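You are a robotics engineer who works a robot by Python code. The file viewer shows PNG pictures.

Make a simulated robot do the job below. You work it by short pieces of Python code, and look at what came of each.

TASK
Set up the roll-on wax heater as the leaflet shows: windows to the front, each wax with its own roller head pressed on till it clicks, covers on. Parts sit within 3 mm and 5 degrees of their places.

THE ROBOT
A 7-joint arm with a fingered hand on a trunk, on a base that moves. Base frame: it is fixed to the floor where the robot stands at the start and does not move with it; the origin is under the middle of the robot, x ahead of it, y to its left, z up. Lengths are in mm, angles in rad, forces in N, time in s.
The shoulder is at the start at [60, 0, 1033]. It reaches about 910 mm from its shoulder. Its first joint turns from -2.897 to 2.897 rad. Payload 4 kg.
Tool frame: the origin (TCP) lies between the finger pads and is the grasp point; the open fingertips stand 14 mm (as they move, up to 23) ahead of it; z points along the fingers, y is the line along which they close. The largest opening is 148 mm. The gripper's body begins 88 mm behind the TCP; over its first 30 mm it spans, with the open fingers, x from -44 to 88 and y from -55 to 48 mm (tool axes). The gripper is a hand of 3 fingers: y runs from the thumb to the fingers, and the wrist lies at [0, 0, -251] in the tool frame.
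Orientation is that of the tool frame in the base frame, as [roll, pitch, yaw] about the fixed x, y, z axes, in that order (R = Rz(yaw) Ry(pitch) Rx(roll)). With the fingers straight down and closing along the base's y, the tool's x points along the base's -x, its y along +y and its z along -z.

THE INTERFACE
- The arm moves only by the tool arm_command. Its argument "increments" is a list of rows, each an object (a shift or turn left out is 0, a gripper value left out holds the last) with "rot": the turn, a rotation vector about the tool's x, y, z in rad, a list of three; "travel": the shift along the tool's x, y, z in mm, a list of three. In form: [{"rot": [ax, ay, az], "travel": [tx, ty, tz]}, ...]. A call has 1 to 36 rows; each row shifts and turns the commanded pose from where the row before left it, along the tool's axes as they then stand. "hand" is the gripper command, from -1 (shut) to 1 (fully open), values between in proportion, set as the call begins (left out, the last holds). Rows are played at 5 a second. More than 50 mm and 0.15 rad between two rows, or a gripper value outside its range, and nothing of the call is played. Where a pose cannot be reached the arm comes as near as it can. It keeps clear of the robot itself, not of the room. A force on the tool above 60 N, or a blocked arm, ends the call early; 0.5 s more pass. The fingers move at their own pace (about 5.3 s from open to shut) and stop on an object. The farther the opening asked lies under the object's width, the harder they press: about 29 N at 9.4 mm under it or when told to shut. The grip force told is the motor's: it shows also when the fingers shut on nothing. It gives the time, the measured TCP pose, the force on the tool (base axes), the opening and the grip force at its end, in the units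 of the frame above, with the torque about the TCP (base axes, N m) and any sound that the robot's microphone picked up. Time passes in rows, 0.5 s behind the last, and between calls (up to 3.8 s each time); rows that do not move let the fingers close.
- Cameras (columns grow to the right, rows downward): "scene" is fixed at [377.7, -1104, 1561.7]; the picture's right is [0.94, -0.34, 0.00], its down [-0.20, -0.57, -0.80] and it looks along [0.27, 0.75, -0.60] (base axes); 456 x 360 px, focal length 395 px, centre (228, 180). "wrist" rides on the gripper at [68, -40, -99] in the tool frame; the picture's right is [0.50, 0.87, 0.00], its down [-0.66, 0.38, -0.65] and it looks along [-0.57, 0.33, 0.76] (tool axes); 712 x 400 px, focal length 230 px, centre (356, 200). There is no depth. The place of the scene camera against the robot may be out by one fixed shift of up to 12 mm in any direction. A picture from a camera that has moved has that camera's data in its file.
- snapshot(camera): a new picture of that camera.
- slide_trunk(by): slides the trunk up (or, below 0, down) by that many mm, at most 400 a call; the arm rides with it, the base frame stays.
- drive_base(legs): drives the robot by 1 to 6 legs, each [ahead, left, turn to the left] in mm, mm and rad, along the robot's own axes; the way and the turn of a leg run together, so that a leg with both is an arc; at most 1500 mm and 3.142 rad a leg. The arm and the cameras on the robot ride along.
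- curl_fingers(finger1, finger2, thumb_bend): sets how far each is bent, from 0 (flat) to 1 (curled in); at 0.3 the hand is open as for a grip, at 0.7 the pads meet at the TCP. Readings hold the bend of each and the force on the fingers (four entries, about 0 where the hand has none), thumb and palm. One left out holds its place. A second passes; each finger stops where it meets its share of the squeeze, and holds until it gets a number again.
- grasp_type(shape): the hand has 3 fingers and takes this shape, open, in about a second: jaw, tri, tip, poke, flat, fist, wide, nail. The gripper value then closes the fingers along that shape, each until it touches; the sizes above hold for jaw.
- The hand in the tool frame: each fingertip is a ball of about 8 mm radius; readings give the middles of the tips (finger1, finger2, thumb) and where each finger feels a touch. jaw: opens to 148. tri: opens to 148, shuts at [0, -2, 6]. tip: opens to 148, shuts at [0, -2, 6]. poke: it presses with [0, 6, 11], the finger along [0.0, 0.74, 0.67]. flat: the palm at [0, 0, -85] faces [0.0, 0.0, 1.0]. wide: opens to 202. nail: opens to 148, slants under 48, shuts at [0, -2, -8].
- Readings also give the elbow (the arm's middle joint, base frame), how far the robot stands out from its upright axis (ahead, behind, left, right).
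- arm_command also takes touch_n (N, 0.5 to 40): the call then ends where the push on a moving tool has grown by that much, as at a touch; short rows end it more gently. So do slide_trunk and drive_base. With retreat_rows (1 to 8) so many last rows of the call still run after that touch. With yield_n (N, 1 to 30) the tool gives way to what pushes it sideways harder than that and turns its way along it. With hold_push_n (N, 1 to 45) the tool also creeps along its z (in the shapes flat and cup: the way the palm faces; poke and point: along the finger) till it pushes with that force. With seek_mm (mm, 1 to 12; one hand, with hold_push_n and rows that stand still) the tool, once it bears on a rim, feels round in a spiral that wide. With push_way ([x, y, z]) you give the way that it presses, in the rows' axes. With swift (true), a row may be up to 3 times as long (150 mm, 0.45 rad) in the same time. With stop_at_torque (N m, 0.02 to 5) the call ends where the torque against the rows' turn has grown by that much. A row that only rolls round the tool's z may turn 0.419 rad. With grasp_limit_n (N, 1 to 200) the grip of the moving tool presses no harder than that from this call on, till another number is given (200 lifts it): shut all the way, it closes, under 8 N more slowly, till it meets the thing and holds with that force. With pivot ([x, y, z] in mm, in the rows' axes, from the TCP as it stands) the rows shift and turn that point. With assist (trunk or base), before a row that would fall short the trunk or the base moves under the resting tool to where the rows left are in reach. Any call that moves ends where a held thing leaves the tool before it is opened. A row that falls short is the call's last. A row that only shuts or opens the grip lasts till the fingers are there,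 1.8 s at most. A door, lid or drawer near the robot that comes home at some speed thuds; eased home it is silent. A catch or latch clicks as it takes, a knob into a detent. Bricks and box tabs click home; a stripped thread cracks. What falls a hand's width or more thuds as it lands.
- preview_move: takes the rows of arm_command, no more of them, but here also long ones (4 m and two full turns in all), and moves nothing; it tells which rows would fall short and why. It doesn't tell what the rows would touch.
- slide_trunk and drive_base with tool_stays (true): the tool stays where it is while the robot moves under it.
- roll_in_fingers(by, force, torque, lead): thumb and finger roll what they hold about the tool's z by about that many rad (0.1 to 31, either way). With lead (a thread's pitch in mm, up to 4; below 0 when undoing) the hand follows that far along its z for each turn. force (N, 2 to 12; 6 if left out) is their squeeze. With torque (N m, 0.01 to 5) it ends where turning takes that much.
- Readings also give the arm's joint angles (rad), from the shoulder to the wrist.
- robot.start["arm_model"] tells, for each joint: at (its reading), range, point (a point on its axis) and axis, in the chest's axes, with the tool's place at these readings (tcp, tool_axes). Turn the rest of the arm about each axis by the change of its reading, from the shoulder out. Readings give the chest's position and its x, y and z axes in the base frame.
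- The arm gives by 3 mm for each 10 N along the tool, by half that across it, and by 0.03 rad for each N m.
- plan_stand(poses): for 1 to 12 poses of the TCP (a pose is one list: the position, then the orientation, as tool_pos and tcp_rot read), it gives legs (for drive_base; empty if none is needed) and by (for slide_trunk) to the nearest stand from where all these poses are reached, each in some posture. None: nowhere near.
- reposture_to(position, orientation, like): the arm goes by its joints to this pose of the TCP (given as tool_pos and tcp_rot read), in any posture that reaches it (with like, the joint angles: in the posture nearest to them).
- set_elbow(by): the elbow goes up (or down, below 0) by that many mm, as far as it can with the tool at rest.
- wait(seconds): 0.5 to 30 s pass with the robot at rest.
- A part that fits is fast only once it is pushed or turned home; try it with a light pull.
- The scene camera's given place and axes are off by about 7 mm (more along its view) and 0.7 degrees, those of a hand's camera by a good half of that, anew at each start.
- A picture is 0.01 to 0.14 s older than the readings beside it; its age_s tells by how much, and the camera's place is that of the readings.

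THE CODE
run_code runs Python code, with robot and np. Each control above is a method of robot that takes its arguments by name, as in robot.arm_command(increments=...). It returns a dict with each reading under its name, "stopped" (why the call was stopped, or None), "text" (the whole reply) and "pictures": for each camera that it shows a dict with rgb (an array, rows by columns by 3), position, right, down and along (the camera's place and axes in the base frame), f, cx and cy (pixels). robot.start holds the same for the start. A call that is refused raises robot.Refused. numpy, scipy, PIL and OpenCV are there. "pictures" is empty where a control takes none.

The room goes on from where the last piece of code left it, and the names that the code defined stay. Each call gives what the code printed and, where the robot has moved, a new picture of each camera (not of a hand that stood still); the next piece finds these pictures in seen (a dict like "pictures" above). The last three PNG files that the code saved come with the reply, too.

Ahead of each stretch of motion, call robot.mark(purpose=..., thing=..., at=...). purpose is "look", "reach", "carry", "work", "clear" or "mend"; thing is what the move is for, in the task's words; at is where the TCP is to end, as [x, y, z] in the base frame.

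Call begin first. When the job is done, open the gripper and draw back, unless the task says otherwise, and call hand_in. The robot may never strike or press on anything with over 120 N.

Request:
begin()

```text
The code runs in /workdir/runs/start0.
clock: 0.0
tool_pos: [228.6, -244.1, 1044.4]
tcp_rot: [-3.141, -0.002, 3.141]
contact_force: [0.5, 1.0, 0.9]
ft_torque: [-0.02, -0.02, 0.0]
opening: 148.0
grip_force: 0.0
shape: jaw
bend: [0.3, 0.3, 0.3]
finger forces: [0.1, 0.0, 0.1, 0.1, 0.0, 0.0]
fingertips: [[71.9, 41.0, 5.7], [-71.0, 40.4, 6.5], [0.0, -82.1, 5.5]]
joint angles: [0.51, -0.183, -0.398, 2.082, -0.075, 1.229, -2.447]
elbow: [28.5, 2.5, 1368.8]
trunk travel left (down, up): [-468.0, 122.0]
robot x, y, heading: [-1.4, -1.0, -0.001]
stands out: [312.0, 285.0, 326.0, 335.0]
chest position: [-0.3, 0.9, 1032.6]
chest axes: [[1.0, 0.0, 0.0], [0.0, 1.0, 0.0], [0.0, 0.0, 1.0]]
at 0 s; pictures: scene, wrist
```

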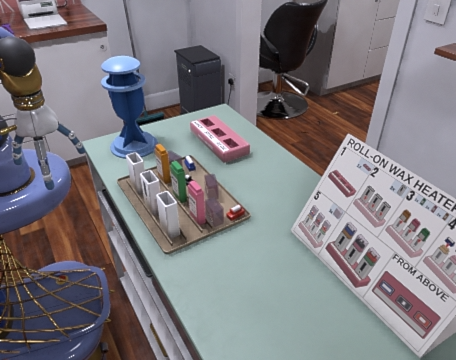

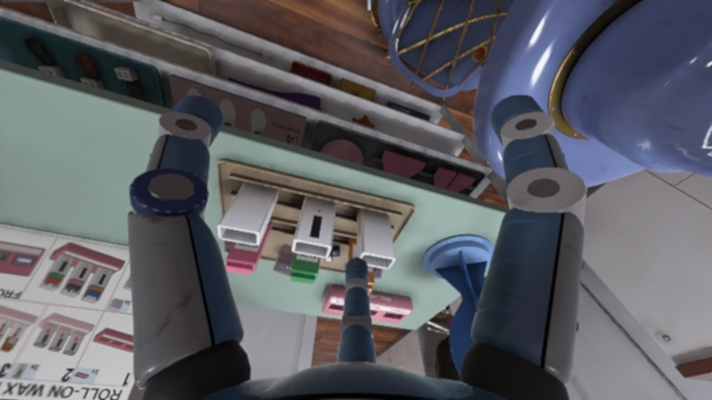

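```python
from PIL import Image
import cv2, os
print(robot.start.keys())
for k,v in robot.start['pictures'].items():
    print(k,{a:b for a,b in v.items() if a!='rgb'})
print(robot.start['arm_model'])
def crop(p,box,s,name):
    im=Image.fromarray(p['rgb'] if isinstance(p,dict) else p).crop(box)
    im=im.resize((int(im.width*s),int(im.height*s)),Image.BICUBIC); im.save(name)
S=robot.start['pictures']['scene'];W=robot.start['pictures']['wrist']
crop(S,(285,125,456,360),5,'a.png')
crop(S,(100,100,270,265),6,'b.png')
crop(np.ascontiguousarray(W['rgb'][::-1,::-1]),(0,0,712,400),2,'c.png')
```

```text
dict_keys(['stopped', 'text', 'clock', 'tool_pos', 'tcp_rot', 'contact_force', 'ft_torque', 'opening', 'grip_force', 'shape', 'bend', 'finger forces', 'fingertips', 'joint angles', 'elbow', 'trunk travel left (down, up)', 'robot x, y, heading', 'stands out', 'chest position', 'chest axes', 'pictures', 'arm_model'])
scene {'position': array([  377.7, -1104. ,  1561.7]), 'right': array([ 0.9413, -0.3375,  0.    ]), 'down': array([-0.2027, -0.5654, -0.7995]), 'along': array([ 0.2698,  0.7526, -0.6007]), 'f': 394.9, 'cx': 228.0, 'cy': 180.0, 'age_s': 0.045}
wrist {'position': array([ 161.8, -282.4, 1143.5]), 'right': array([-0.5012,  0.8654, -0.0014]), 'down': array([0.654 , 0.3797, 0.6542]), 'along': array([ 0.5666,  0.3269, -0.7563]), 'f': 229.8, 'cx': 356.0, 'cy': 200.0, 'age_s': 0.043}
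{'at': [0.50911, -0.18256, -0.39759, 2.08183, -0.0747, 1.22924, -2.44643], 'range': [[-2.86234, 2.86234], [-1.46608, 2.05949], [-2.56563, 2.56563], [0.03491, 2.56563], [-2.86234, 2.86234], [-2.00713, 2.00713], [-3.00197, 3.00197]], 'point': [[60.0, 0.0, -161.7], [60.0, 0.0, 0.2], [44.0, 8.9, 99.5], [28.7, 1.3, 337.3], [96.8, -84.7, 337.0], [229.5, -243.8, 263.3], [229.5, -243.9, 193.3]], 'axis': [[0.0, 0.0, -1.0], [0.4875, 0.8731, 0.0], [-0.1585, 0.0885, 0.9834], [0.7819, 0.6195, 0.0703], [0.6034, -0.7236, -0.335], [0.768, 0.6405, -0.0001], [0.0, -0.0001, -1.0]], 'slides': [False, False, False, False, False, False, False], 'tcp': [229.5, -243.9, 12.6], 'tool_axes': [[-1.0, 0.0001, 0.0], [0.0001, 1.0, -0.0001], [0.0, -0.0001, -1.0]]}
at 0 s; pictures: a.png, b.png, c.png
```

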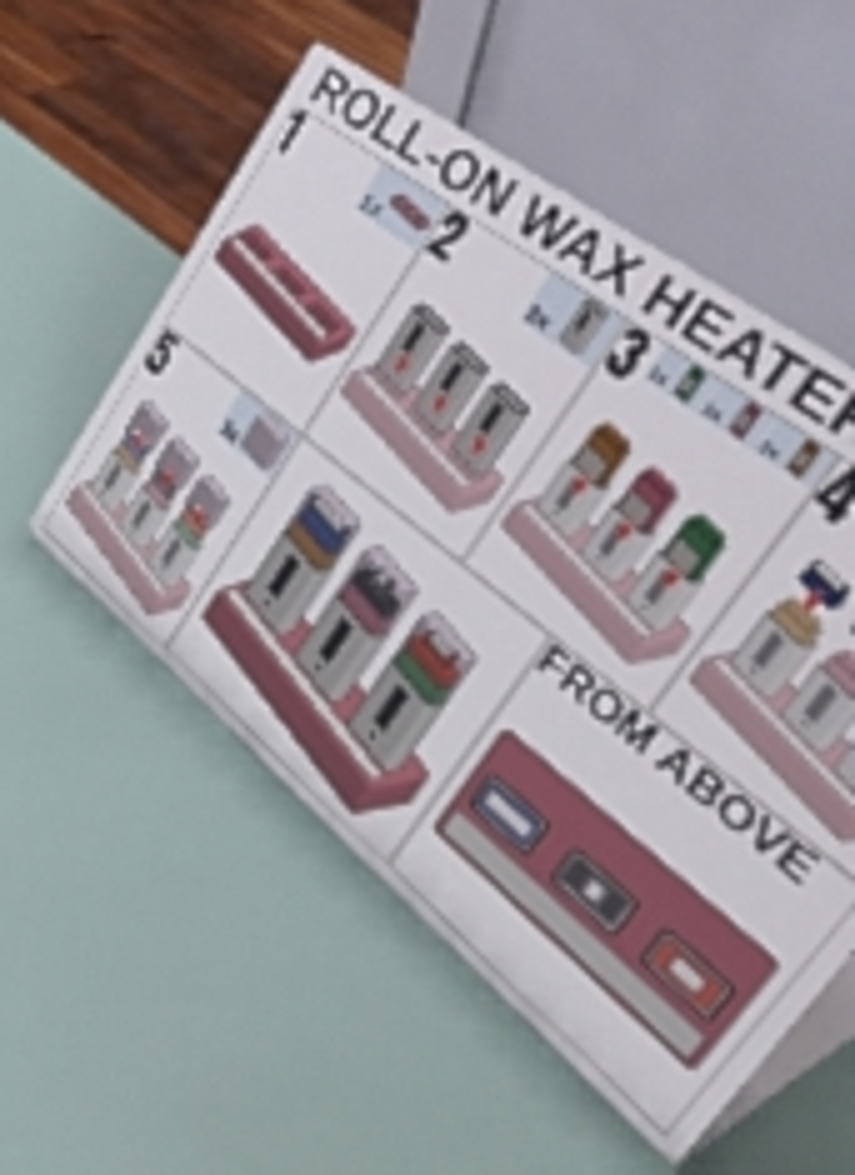

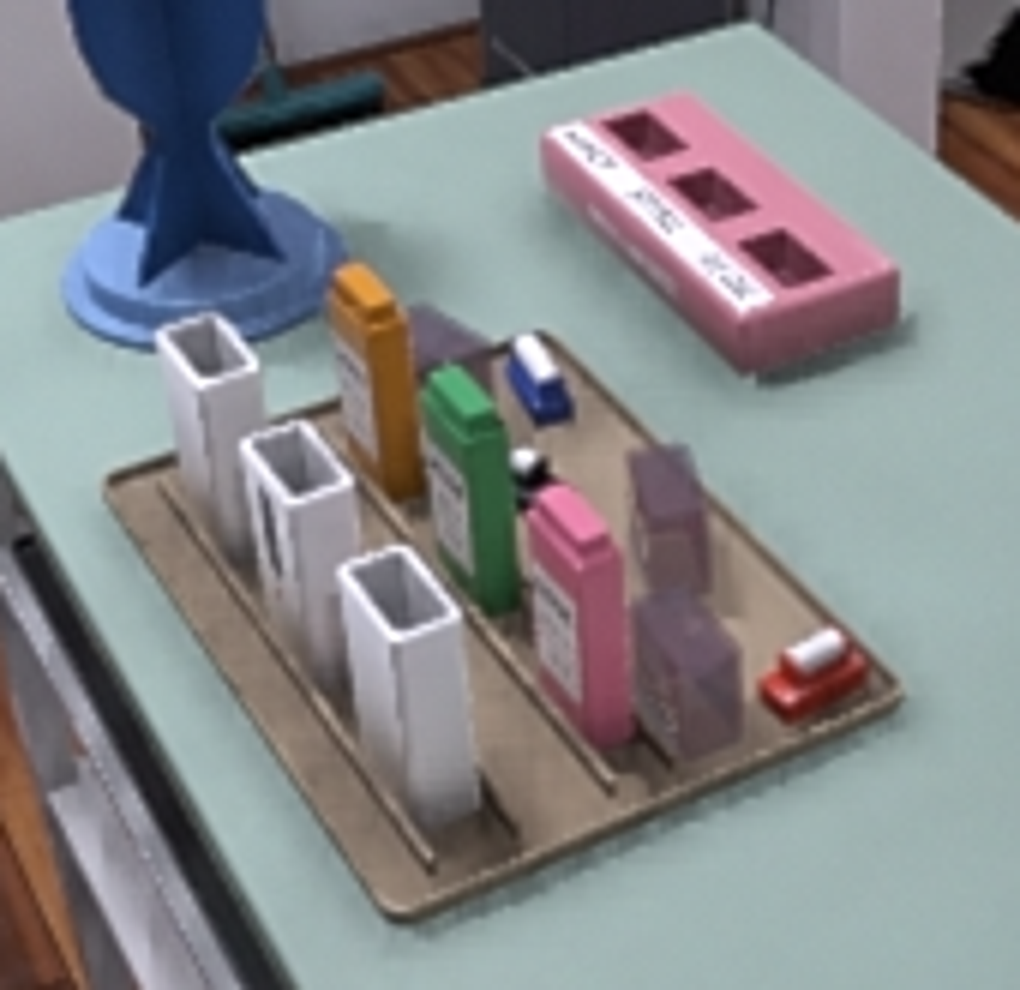

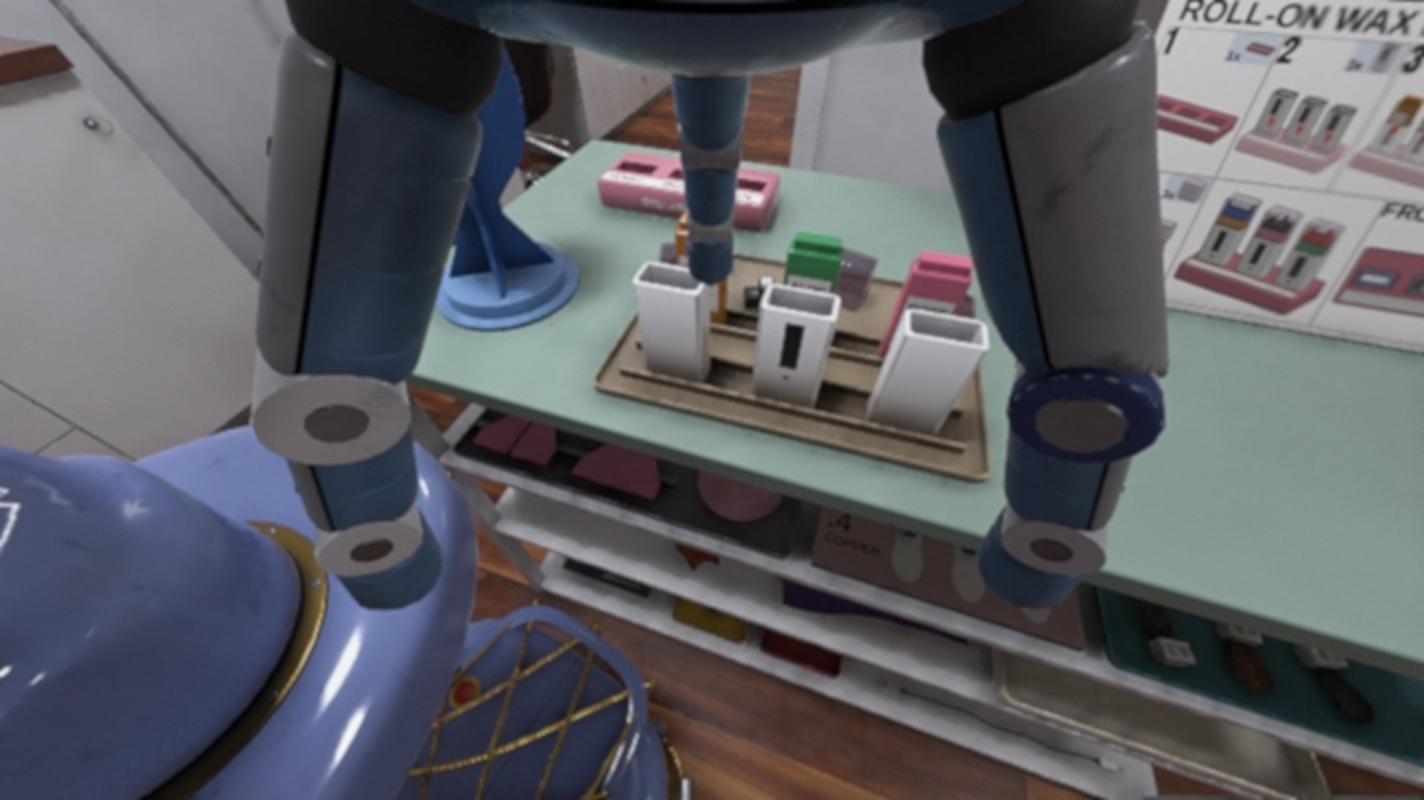

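```python
from scipy.spatial.transform import Rotation as Rot
def avg(cam,n=8):
    ps=[robot.snapshot(camera=cam)['pictures'][cam] for i in range(n)]
    p=dict(ps[-1]); p['rgb']=np.clip(np.mean([q['rgb'].astype(float) for q in ps],0)+.5,0,255).astype(np.uint8)
    p['sd']=np.std([q['rgb'].astype(float) for q in ps],0).mean()
    return p
S0=avg('scene');W0=avg('wrist')
print(S0['sd'],W0['sd'],{a:b for a,b in W0.items() if a!='rgb'})
r=robot.snapshot(camera='scene');print(r.keys(), r['text'])
def ray(p,uv):
    d=p['along']+p['right']*(uv[0]-p['cx'])/p['f']+p['down']*(uv[1]-p['cy'])/p['f']
    return np.array(p['position'],float),d/np.linalg.norm(d)
def onz(p,uv,z):
    o,d=ray(p,uv);return o+d*(z-o[2])/d[2]
def proj(p,X):
    X=np.asarray(X,float)-p['position'];z=X@p['along']
    return np.stack([p['cx']+p['f']*(X@p['right'])/z,p['cy']+p['f']*(X@p['down'])/z],-1)
def tri(obs):
    A=np.zeros((3,3));b=np.zeros(3)
    for p,uv in obs:
        o,d=ray(p,uv);M=np.eye(3)-np.outer(d,d);A+=M;b+=M@o
    X=np.linalg.solve(A,b)
    return X,[np.round(proj(p,X)-uv,1) for p,uv in obs]
from PIL import ImageDraw
def gcrop(p,box,s,name,step=10,lines=None,pts=None,flip=False,grid=True):
    im=Image.fromarray(p['rgb']).crop(box)
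    im=im.resize((int(im.width*s),int(im.height*s)),Image.BICUBIC)
    if flip: im=im.rotate(180)
    d=ImageDraw.Draw(im,'RGBA')
    def T(u,v):
        a,b=(u-box[0])*s,(v-box[1])*s
        return (im.width-a,im.height-b) if flip else (a,b)
    for u in range((box[0]//step+1)*step,box[2],step):
        a=T(u,0)[0]
        d.line([(a,0),(a,im.height if grid else 8)],fill=(255,255,0,60 if grid else 255));d.text((a+2,0),str(u),fill=(255,255,0,255))
    for v in range((box[1]//step+1)*step,box[3],step):
        a=T(0,v)[1]
        d.line([(0,a),(im.width if grid else 8,a)],fill=(255,255,0,60 if grid else 255));d.text((0,a+1),str(v),fill=(255,255,0,255))
    for L in lines or []:
        q=proj(p,L);d.line([T(*x) for x in q],fill=(255,0,0,200))
    for X in pts or []:
        a,b=T(*proj(p,X));d.ellipse([a-2,b-2,a+2,b+2],fill=(0,255,255,255))
    im.save(name)
gcrop(S0,(110,135,260,260),8,'a.png')
gcrop(W0,(205,150,425,335),6,'b.png')
gcrop(S0,(180,100,260,170),12,'c.png')
```

```text
0.7050547141461491 2.2118389824767966 {'position': array([ 161.8, -282.4, 1143.5]), 'right': array([-0.5012,  0.8654, -0.0014]), 'down': array([0.654 , 0.3797, 0.6542]), 'along': array([ 0.5666,  0.3269, -0.7563]), 'f': 229.8, 'cx': 356.0, 'cy': 200.0, 'age_s': 0.043, 'sd': np.float64(2.2118389824767966)}
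dict_keys(['stopped', 'text', 'taken', 'pictures']) taken
at 0 s; pictures: a.png, b.png, c.png
```

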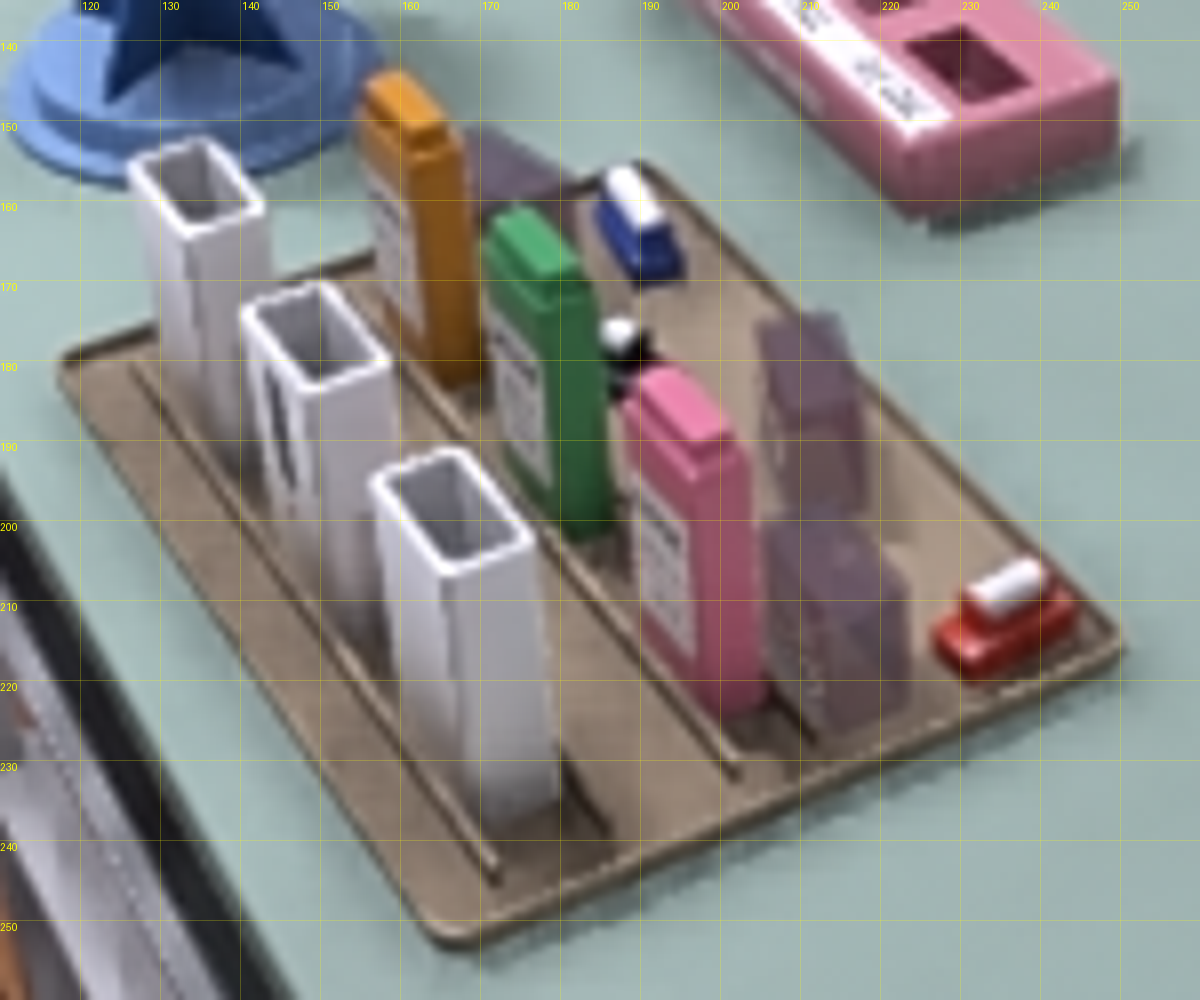

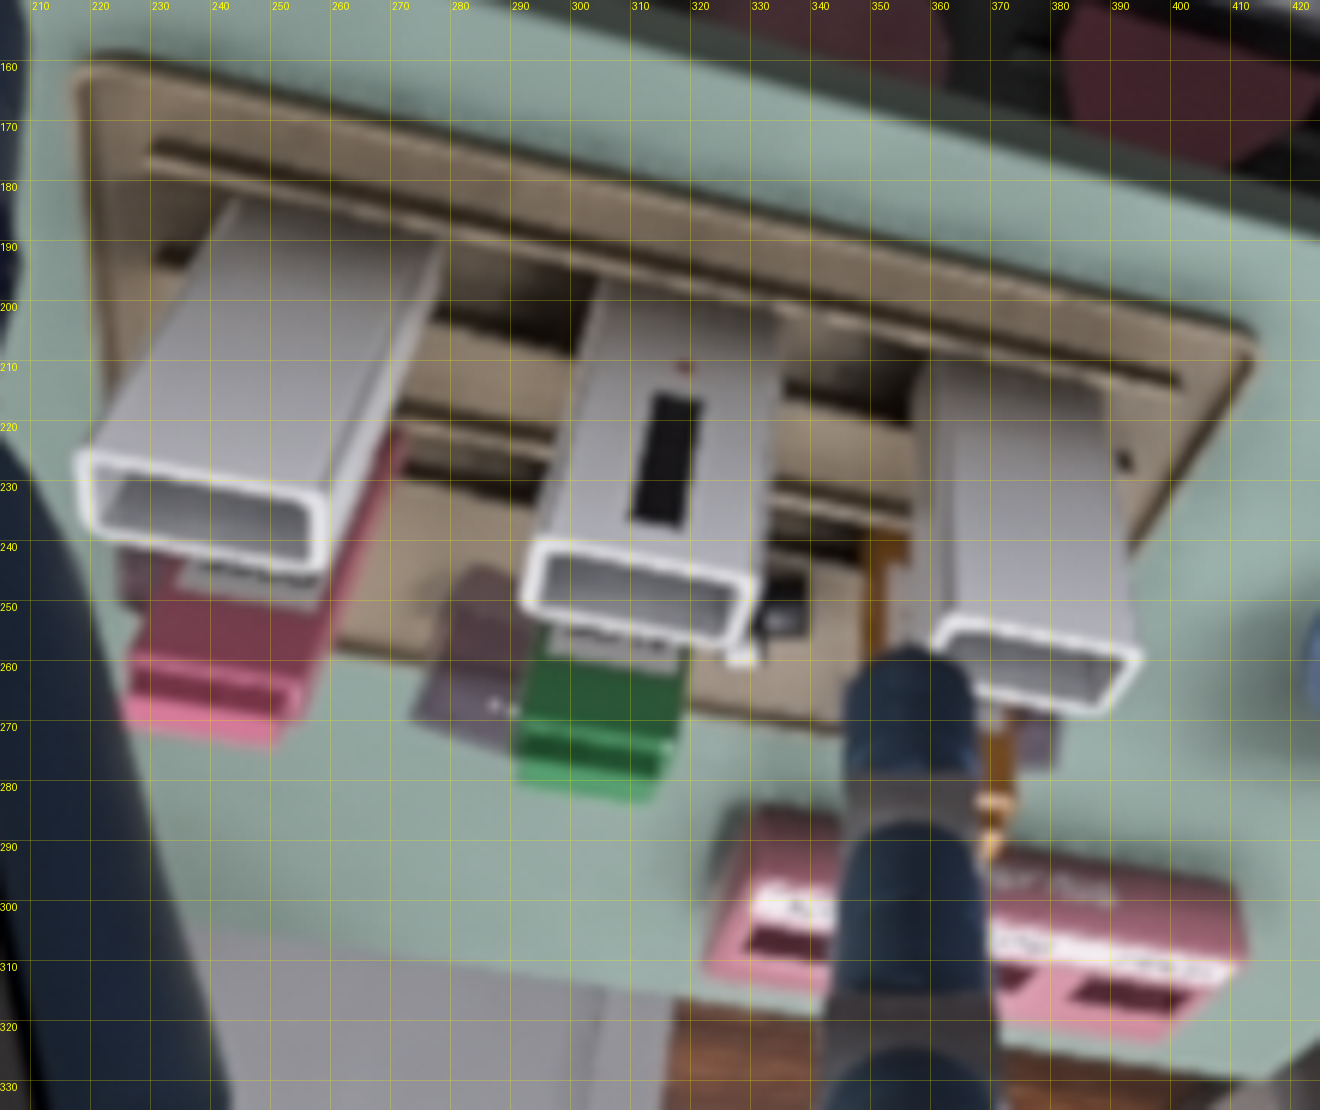

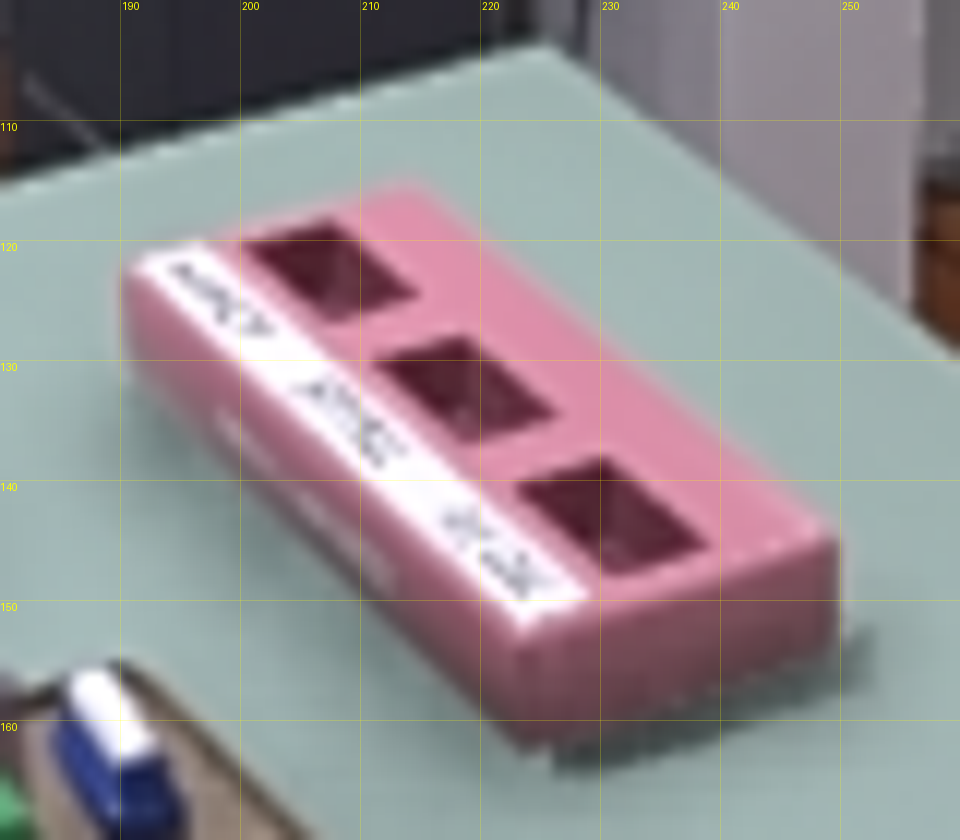

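```python
np.set_printoptions(precision=2,suppress=True,linewidth=160)
P={'R_FL':((156,194.5),(259.5,232)),'R_BL':((166.8,191),(259,246)),'R_BR':((177,202.3),(219,238.5)),'R_FR':((165.5,207),(217.5,225)),
'M_FL':((140,173.7),(332,246)),'M_BL':((150,170),(327.5,258.5)),'M_BR':((159,180.5),(291.5,251.7)),'M_FR':((148.5,184.3),(294,239.3)),
'L_FL':((125.8,155.3),(395.7,258.5)),'L_BL':((135.5,152),(389,269.5)),'L_FR':((133,164.8),(362,252.3)),
'T_FL':((116.5,180),(415,207)),'T_FR':((165.5,253.5),(216.5,161)),
'pinktop':((195,185.5),(238,270.5)),'greentop':((176.5,165),(303,280)),
'sockL':((207.3,122.5),(393.3,316)),'baseBR':((250,144.5),(322,311.5)),'baseBL':((214.5,114.7),(398,323.5)),'baseFL':((190,122),(413,310)),'baseFRb':((224,163),(330,284))}
for k,(a,b) in P.items(): print(k,*tri([(S0,a),(W0,b)]))
```

```text
R_FL [ 472.5  -276.74  905.18] [array([ 0. , -0.1]), array([-0.1, -0.3])]
R_BL [ 503.8  -269.48  905.77] [array([ 0.3, -0.9]), array([-0.3, -1.6])]
R_BR [ 516.87 -328.56  907.38] [array([ 0.1, -0.3]), array([-0.1, -0.6])]
R_FR [ 485.31 -335.82  906.8 ] [array([ 0.2, -0.4]), array([-0.1, -0.7])]
M_FL [ 449.4  -163.    902.14] [array([ 0.1, -0.5]), array([-0.2, -0.9])]
M_BL [ 479.67 -156.91  905.11] [array([ 0.2, -0.9]), array([-0.3, -1.5])]
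M_BR [ 493.21 -217.37  905.62] [array([ 0.1, -0.6]), array([-0.2, -1. ])]
M_FR [ 462.47 -224.27  904.45] [array([ 0.1, -0.3]), array([-0.1, -0.6])]
L_FL [425.15 -49.48 900.76] [array([ 0.1, -0.7]), array([-0.4, -1.3])]
L_BL [455.92 -42.86 903.  ] [array([ 0.1, -1. ]), array([-0.6, -1.7])]
L_FR [ 437.68 -111.7   902.81] [array([ 0.1, -0.6]), array([-0.3, -1.1])]
T_FL [382.87 -11.69 787.81] [array([-0.,  0.]), array([ 0., -0.])]
T_FR [ 463.64 -387.89  797.29] [array([ 0.3, -0.5]), array([-0.1, -0.9])]
pinktop [ 578.2  -284.05  915.54] [array([ 0.2, -0.9]), array([-0.2, -1.4])]
greentop [ 554.59 -171.16  913.57] [array([ 0.1, -0.6]), array([-0.2, -1. ])]
sockL [759.32 198.66 826.97] [array([-0.1, -1.2]), array([-0.6, -1.5])]
baseBR [853.85  -6.57 824.6 ] [array([-0. , -0.6]), array([-0.2, -0.7])]
baseBL [806.5  253.57 824.28] [array([-0.1, -0.9]), array([-0.5, -1.1])]
baseFL [698.56 229.76 824.28] [array([-0.1, -1.1]), array([-0.7, -1.5])]
baseFRb [746.83 -34.19 789.4 ] [array([ 0.1, -1. ]), array([-0.3, -1.2])]
at 0 s; pictures: none, as the robot has not moved
```

```python
gcrop(S0,(0,0,456,360),3,'a.png',step=20)
gcrop(W0,(0,0,712,400),2,'b.png',step=40)
for uv in [(207.3,122.5),(218.7,132.4),(231,143)]: print(onz(S0,uv,825))
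def Rdown(yaw): # tool down; yaw=0 is start orientation
    return Rot.from_euler('z',yaw).as_matrix()@np.diag([-1.,1,-1])
def eul(R): return list(Rot.from_matrix(R).as_euler('xyz'))
for yaw in (np.radians(11+90),np.radians(11-90)):
    print(robot.plan_stand(poses=[[759,199,900]+eul(Rdown(yaw)),[787,43,900]+eul(Rdown(yaw)),[787,43,1060]+eul(Rdown(yaw)),[494,-302,885]+eul(Rdown(yaw)),[680,-320,805]+eul(Rdown(yaw))]))
```

```text
[757.96 193.   825.  ]
[775.12 106.52 825.  ]
[792.35  21.12 825.  ]
{'stopped': None, 'text': 'legs: None\nby: None', 'legs': None, 'by': None, 'pictures': {}}
{'stopped': None, 'text': 'legs: None\nby: None', 'legs': None, 'by': None, 'pictures': {}}
at 0 s; pictures: scene, wrist, a.png, b.png
```

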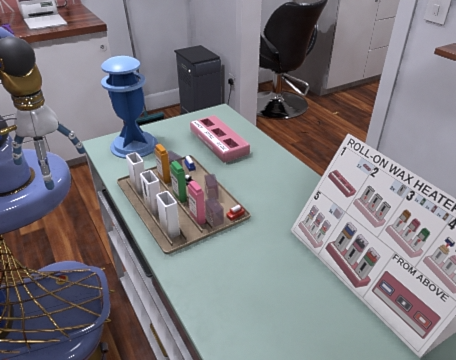

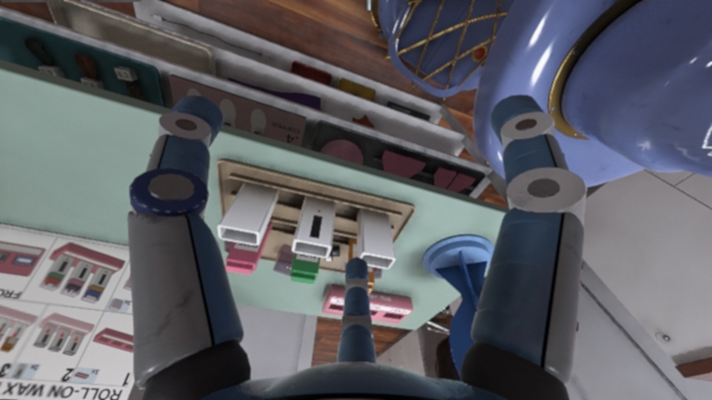

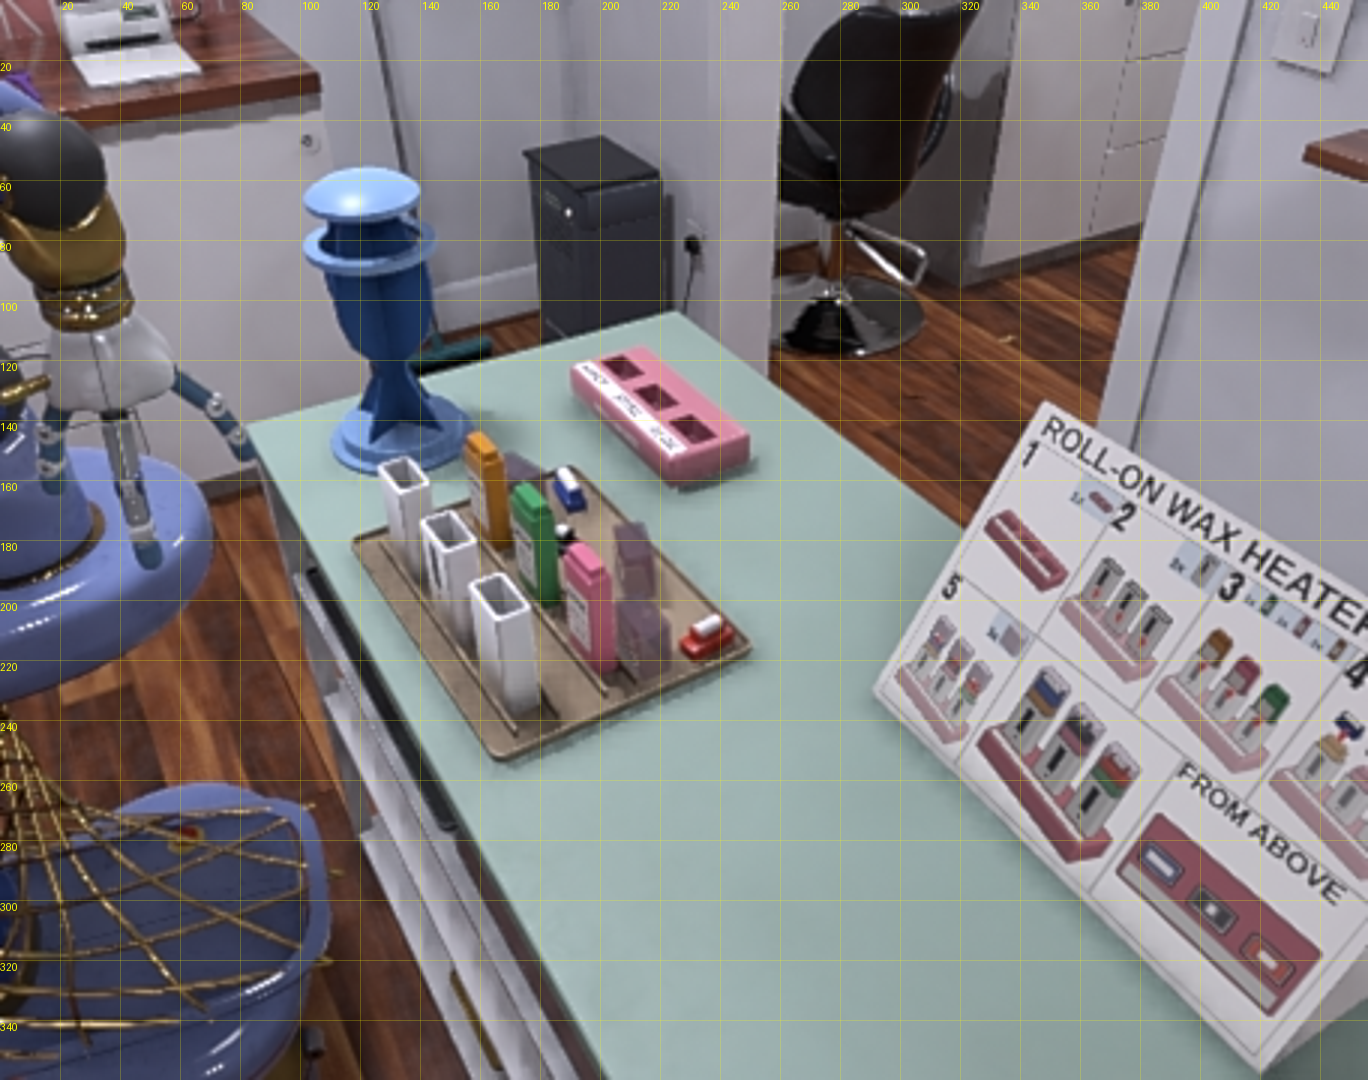

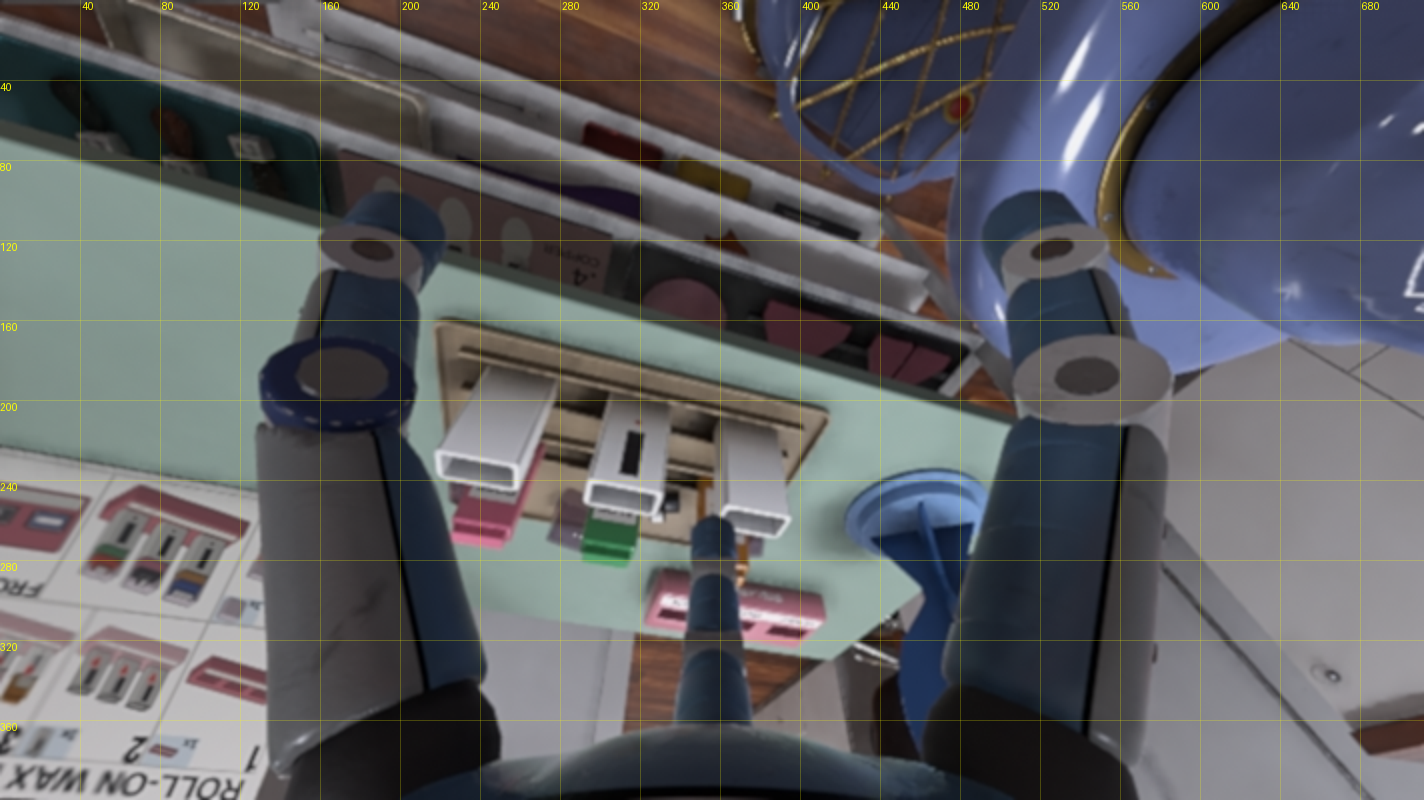

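```python
for n,uv in dict(FL=(82,142),BL=(225.5,103.5),F2=(203,359),B2=(322,176),blue=(134,147),blueL=(110,147),leafL=(291,232),leafR=(420,358),red=(236,215),blueh=(190,165),black=(187,183),cov1=(213,197),cov2=(215,219)).items(): print(n,onz(S0,uv,788))
for uv in [(0,70),(230,131),(500,211)]: print(onz(W0,uv,788))
for z in (1000,1030,1060,1090): print(z,onz(S0,(120.5,63),z))
for z in (700,750,800,850,900): print('robot ring',z,onz(S0,(71,178),z),onz(W0,(474,100),z))
for z in (200,250,300,350): print('robot base',z,onz(S0,(110,305),z),onz(W0,(420,90),z))
for yaw in (np.radians(11+90),np.radians(11-90)):
  for p in [[759,199,900],[775,110,900],[790,25,900],[790,25,1060],[680,-320,805],[494,-302,885]]:
    print(p,robot.plan_stand(poses=[p+eul(Rdown(yaw))])['text'].replace('\n',' '))
```

```text
FL [290.98 272.42 788.  ]
BL [903.73 395.89 788.  ]
F2 [ 472.76 -688.12  788.  ]
B2 [1025.17 -218.82  788.  ]
blue [468.53 171.54 788.  ]
blueL [385.63 201.27 788.  ]
leafL [ 808.7  -419.81  788.  ]
leafR [ 889.78 -835.39  788.  ]
red [ 689.81 -302.54  788.  ]
blueh [631.27  -9.85 788.  ]
black [ 595.14 -105.15  788.  ]
cov1 [ 652.18 -201.22  788.  ]
cov2 [ 626.77 -298.18  788.  ]
[ 469.5  -670.89  788.  ]
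[ 402.68 -380.1   788.  ]
[300.81 152.2  788.  ]
1000 [ 491.35  458.38 1000.  ]
1030 [ 485.28  374.93 1030.  ]
1060 [ 479.21  291.49 1060.  ]
1090 [ 473.14  208.04 1090.  ]
robot ring 700 [228.36 180.85 700.  ] [172.29 -24.38 700.  ]
robot ring 750 [237.02 106.29 750.  ] [171.11 -53.47 750.  ]
robot ring 800 [245.69  31.74 800.  ] [169.93 -82.56 800.  ]
robot ring 850 [254.36 -42.81 850.  ] [ 168.74 -111.65  850.  ]
robot ring 900 [ 263.02 -117.36  900.  ] [ 167.56 -140.74  900.  ]
robot base 200 [257.07 -28.26 200.  ] [262.3   58.16 200.  ]
robot base 250 [261.5  -67.76 250.  ] [256.98  40.11 250.  ]
robot base 300 [ 265.93 -107.26  300.  ] [251.65  22.06 300.  ]
robot base 350 [ 270.36 -146.76  350.  ] [246.32   4.02 350.  ]
[759, 199, 900] legs: [[375.0, 600.0, 0.0]] by: 0.0
[775, 110, 900] legs: [[525.0, 600.0, 0.0]] by: 100.0
[790, 25, 900] legs: [[150.0, -150.0, 0.0], [0.0, 0.0, 0.262]] by: 100.0
[790, 25, 1060] legs: [[150.0, -150.0, 0.0], [0.0, 0.0, 0.262]] by: 100.0
[680, -320, 805] legs: [[150.0, -225.0, 0.0]] by: 100.0
[494, -302, 885] legs: [] by: 100.0
[759, 199, 900] legs: [[375.0, 600.0, 0.0]] by: 0.0
[775, 110, 900] legs: [[525.0, 600.0, 0.0]] by: 100.0
[790, 25, 900] legs: [[150.0, -150.0, 0.0], [0.0, 0.0, 0.262]] by: 100.0
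[790, 25, 1060] legs: [[150.0, -150.0, 0.0], [0.0, 0.0, 0.262]] by: 100.0
[680, -320, 805] legs: [[150.0, -225.0, 0.0]] by: 100.0
[494, -302, 885] legs: [] by: 100.0
at 0 s; pictures: scene, wrist
```

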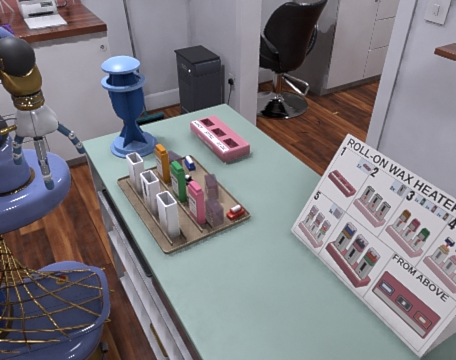

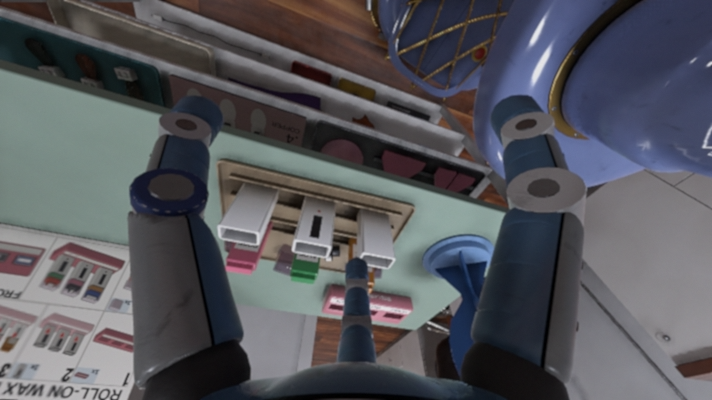

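```python
gcrop(S0,(60,130,220,360),5,'a.png',step=10)
gcrop(W0,(340,0,540,230),5,'b.png',step=10)
p0=np.array(robot.start['tool_pos']);R0=Rot.from_euler('xyz',robot.start['tcp_rot']).as_matrix()
for d in (600,620,635,645,655,665):
    tgt=np.array([60+d*np.cos(-.3),d*np.sin(-.3),1033-251+20])
    mid=np.array([500,-244,1000.])
    r=robot.preview_move(increments=[{'travel':list(R0.T@(mid-p0))},{'travel':list(R0.T@(tgt-mid))}])
    print(d,r['text'])
```

```text
600 every row is in reach
fingertips at the last pose, as now bent (base frame): [[564.0, -136.0, 797.0], [706.0, -136.0, 797.0], [635.0, -259.0, 797.0]]
620 every row is in reach
fingertips at the last pose, as now bent (base frame): [[583.0, -142.0, 797.0], [725.0, -142.0, 797.0], [654.0, -265.0, 797.0]]
635 every row is in reach
fingertips at the last pose, as now bent (base frame): [[597.0, -146.0, 798.0], [739.0, -146.0, 798.0], [668.0, -269.0, 798.0]]
645 every row is in reach
fingertips at the last pose, as now bent (base frame): [[607.0, -149.0, 798.0], [749.0, -149.0, 798.0], [678.0, -272.0, 798.0]]
655 every row is in reach
fingertips at the last pose, as now bent (base frame): [[616.0, -152.0, 798.0], [758.0, -152.0, 798.0], [687.0, -275.0, 798.0]]
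665 every row is in reach
fingertips at the last pose, as now bent (base frame): [[626.0, -155.0, 798.0], [768.0, -155.0, 798.0], [697.0, -278.0, 798.0]]
at 0 s; pictures: scene, wrist, a.png, b.png
```

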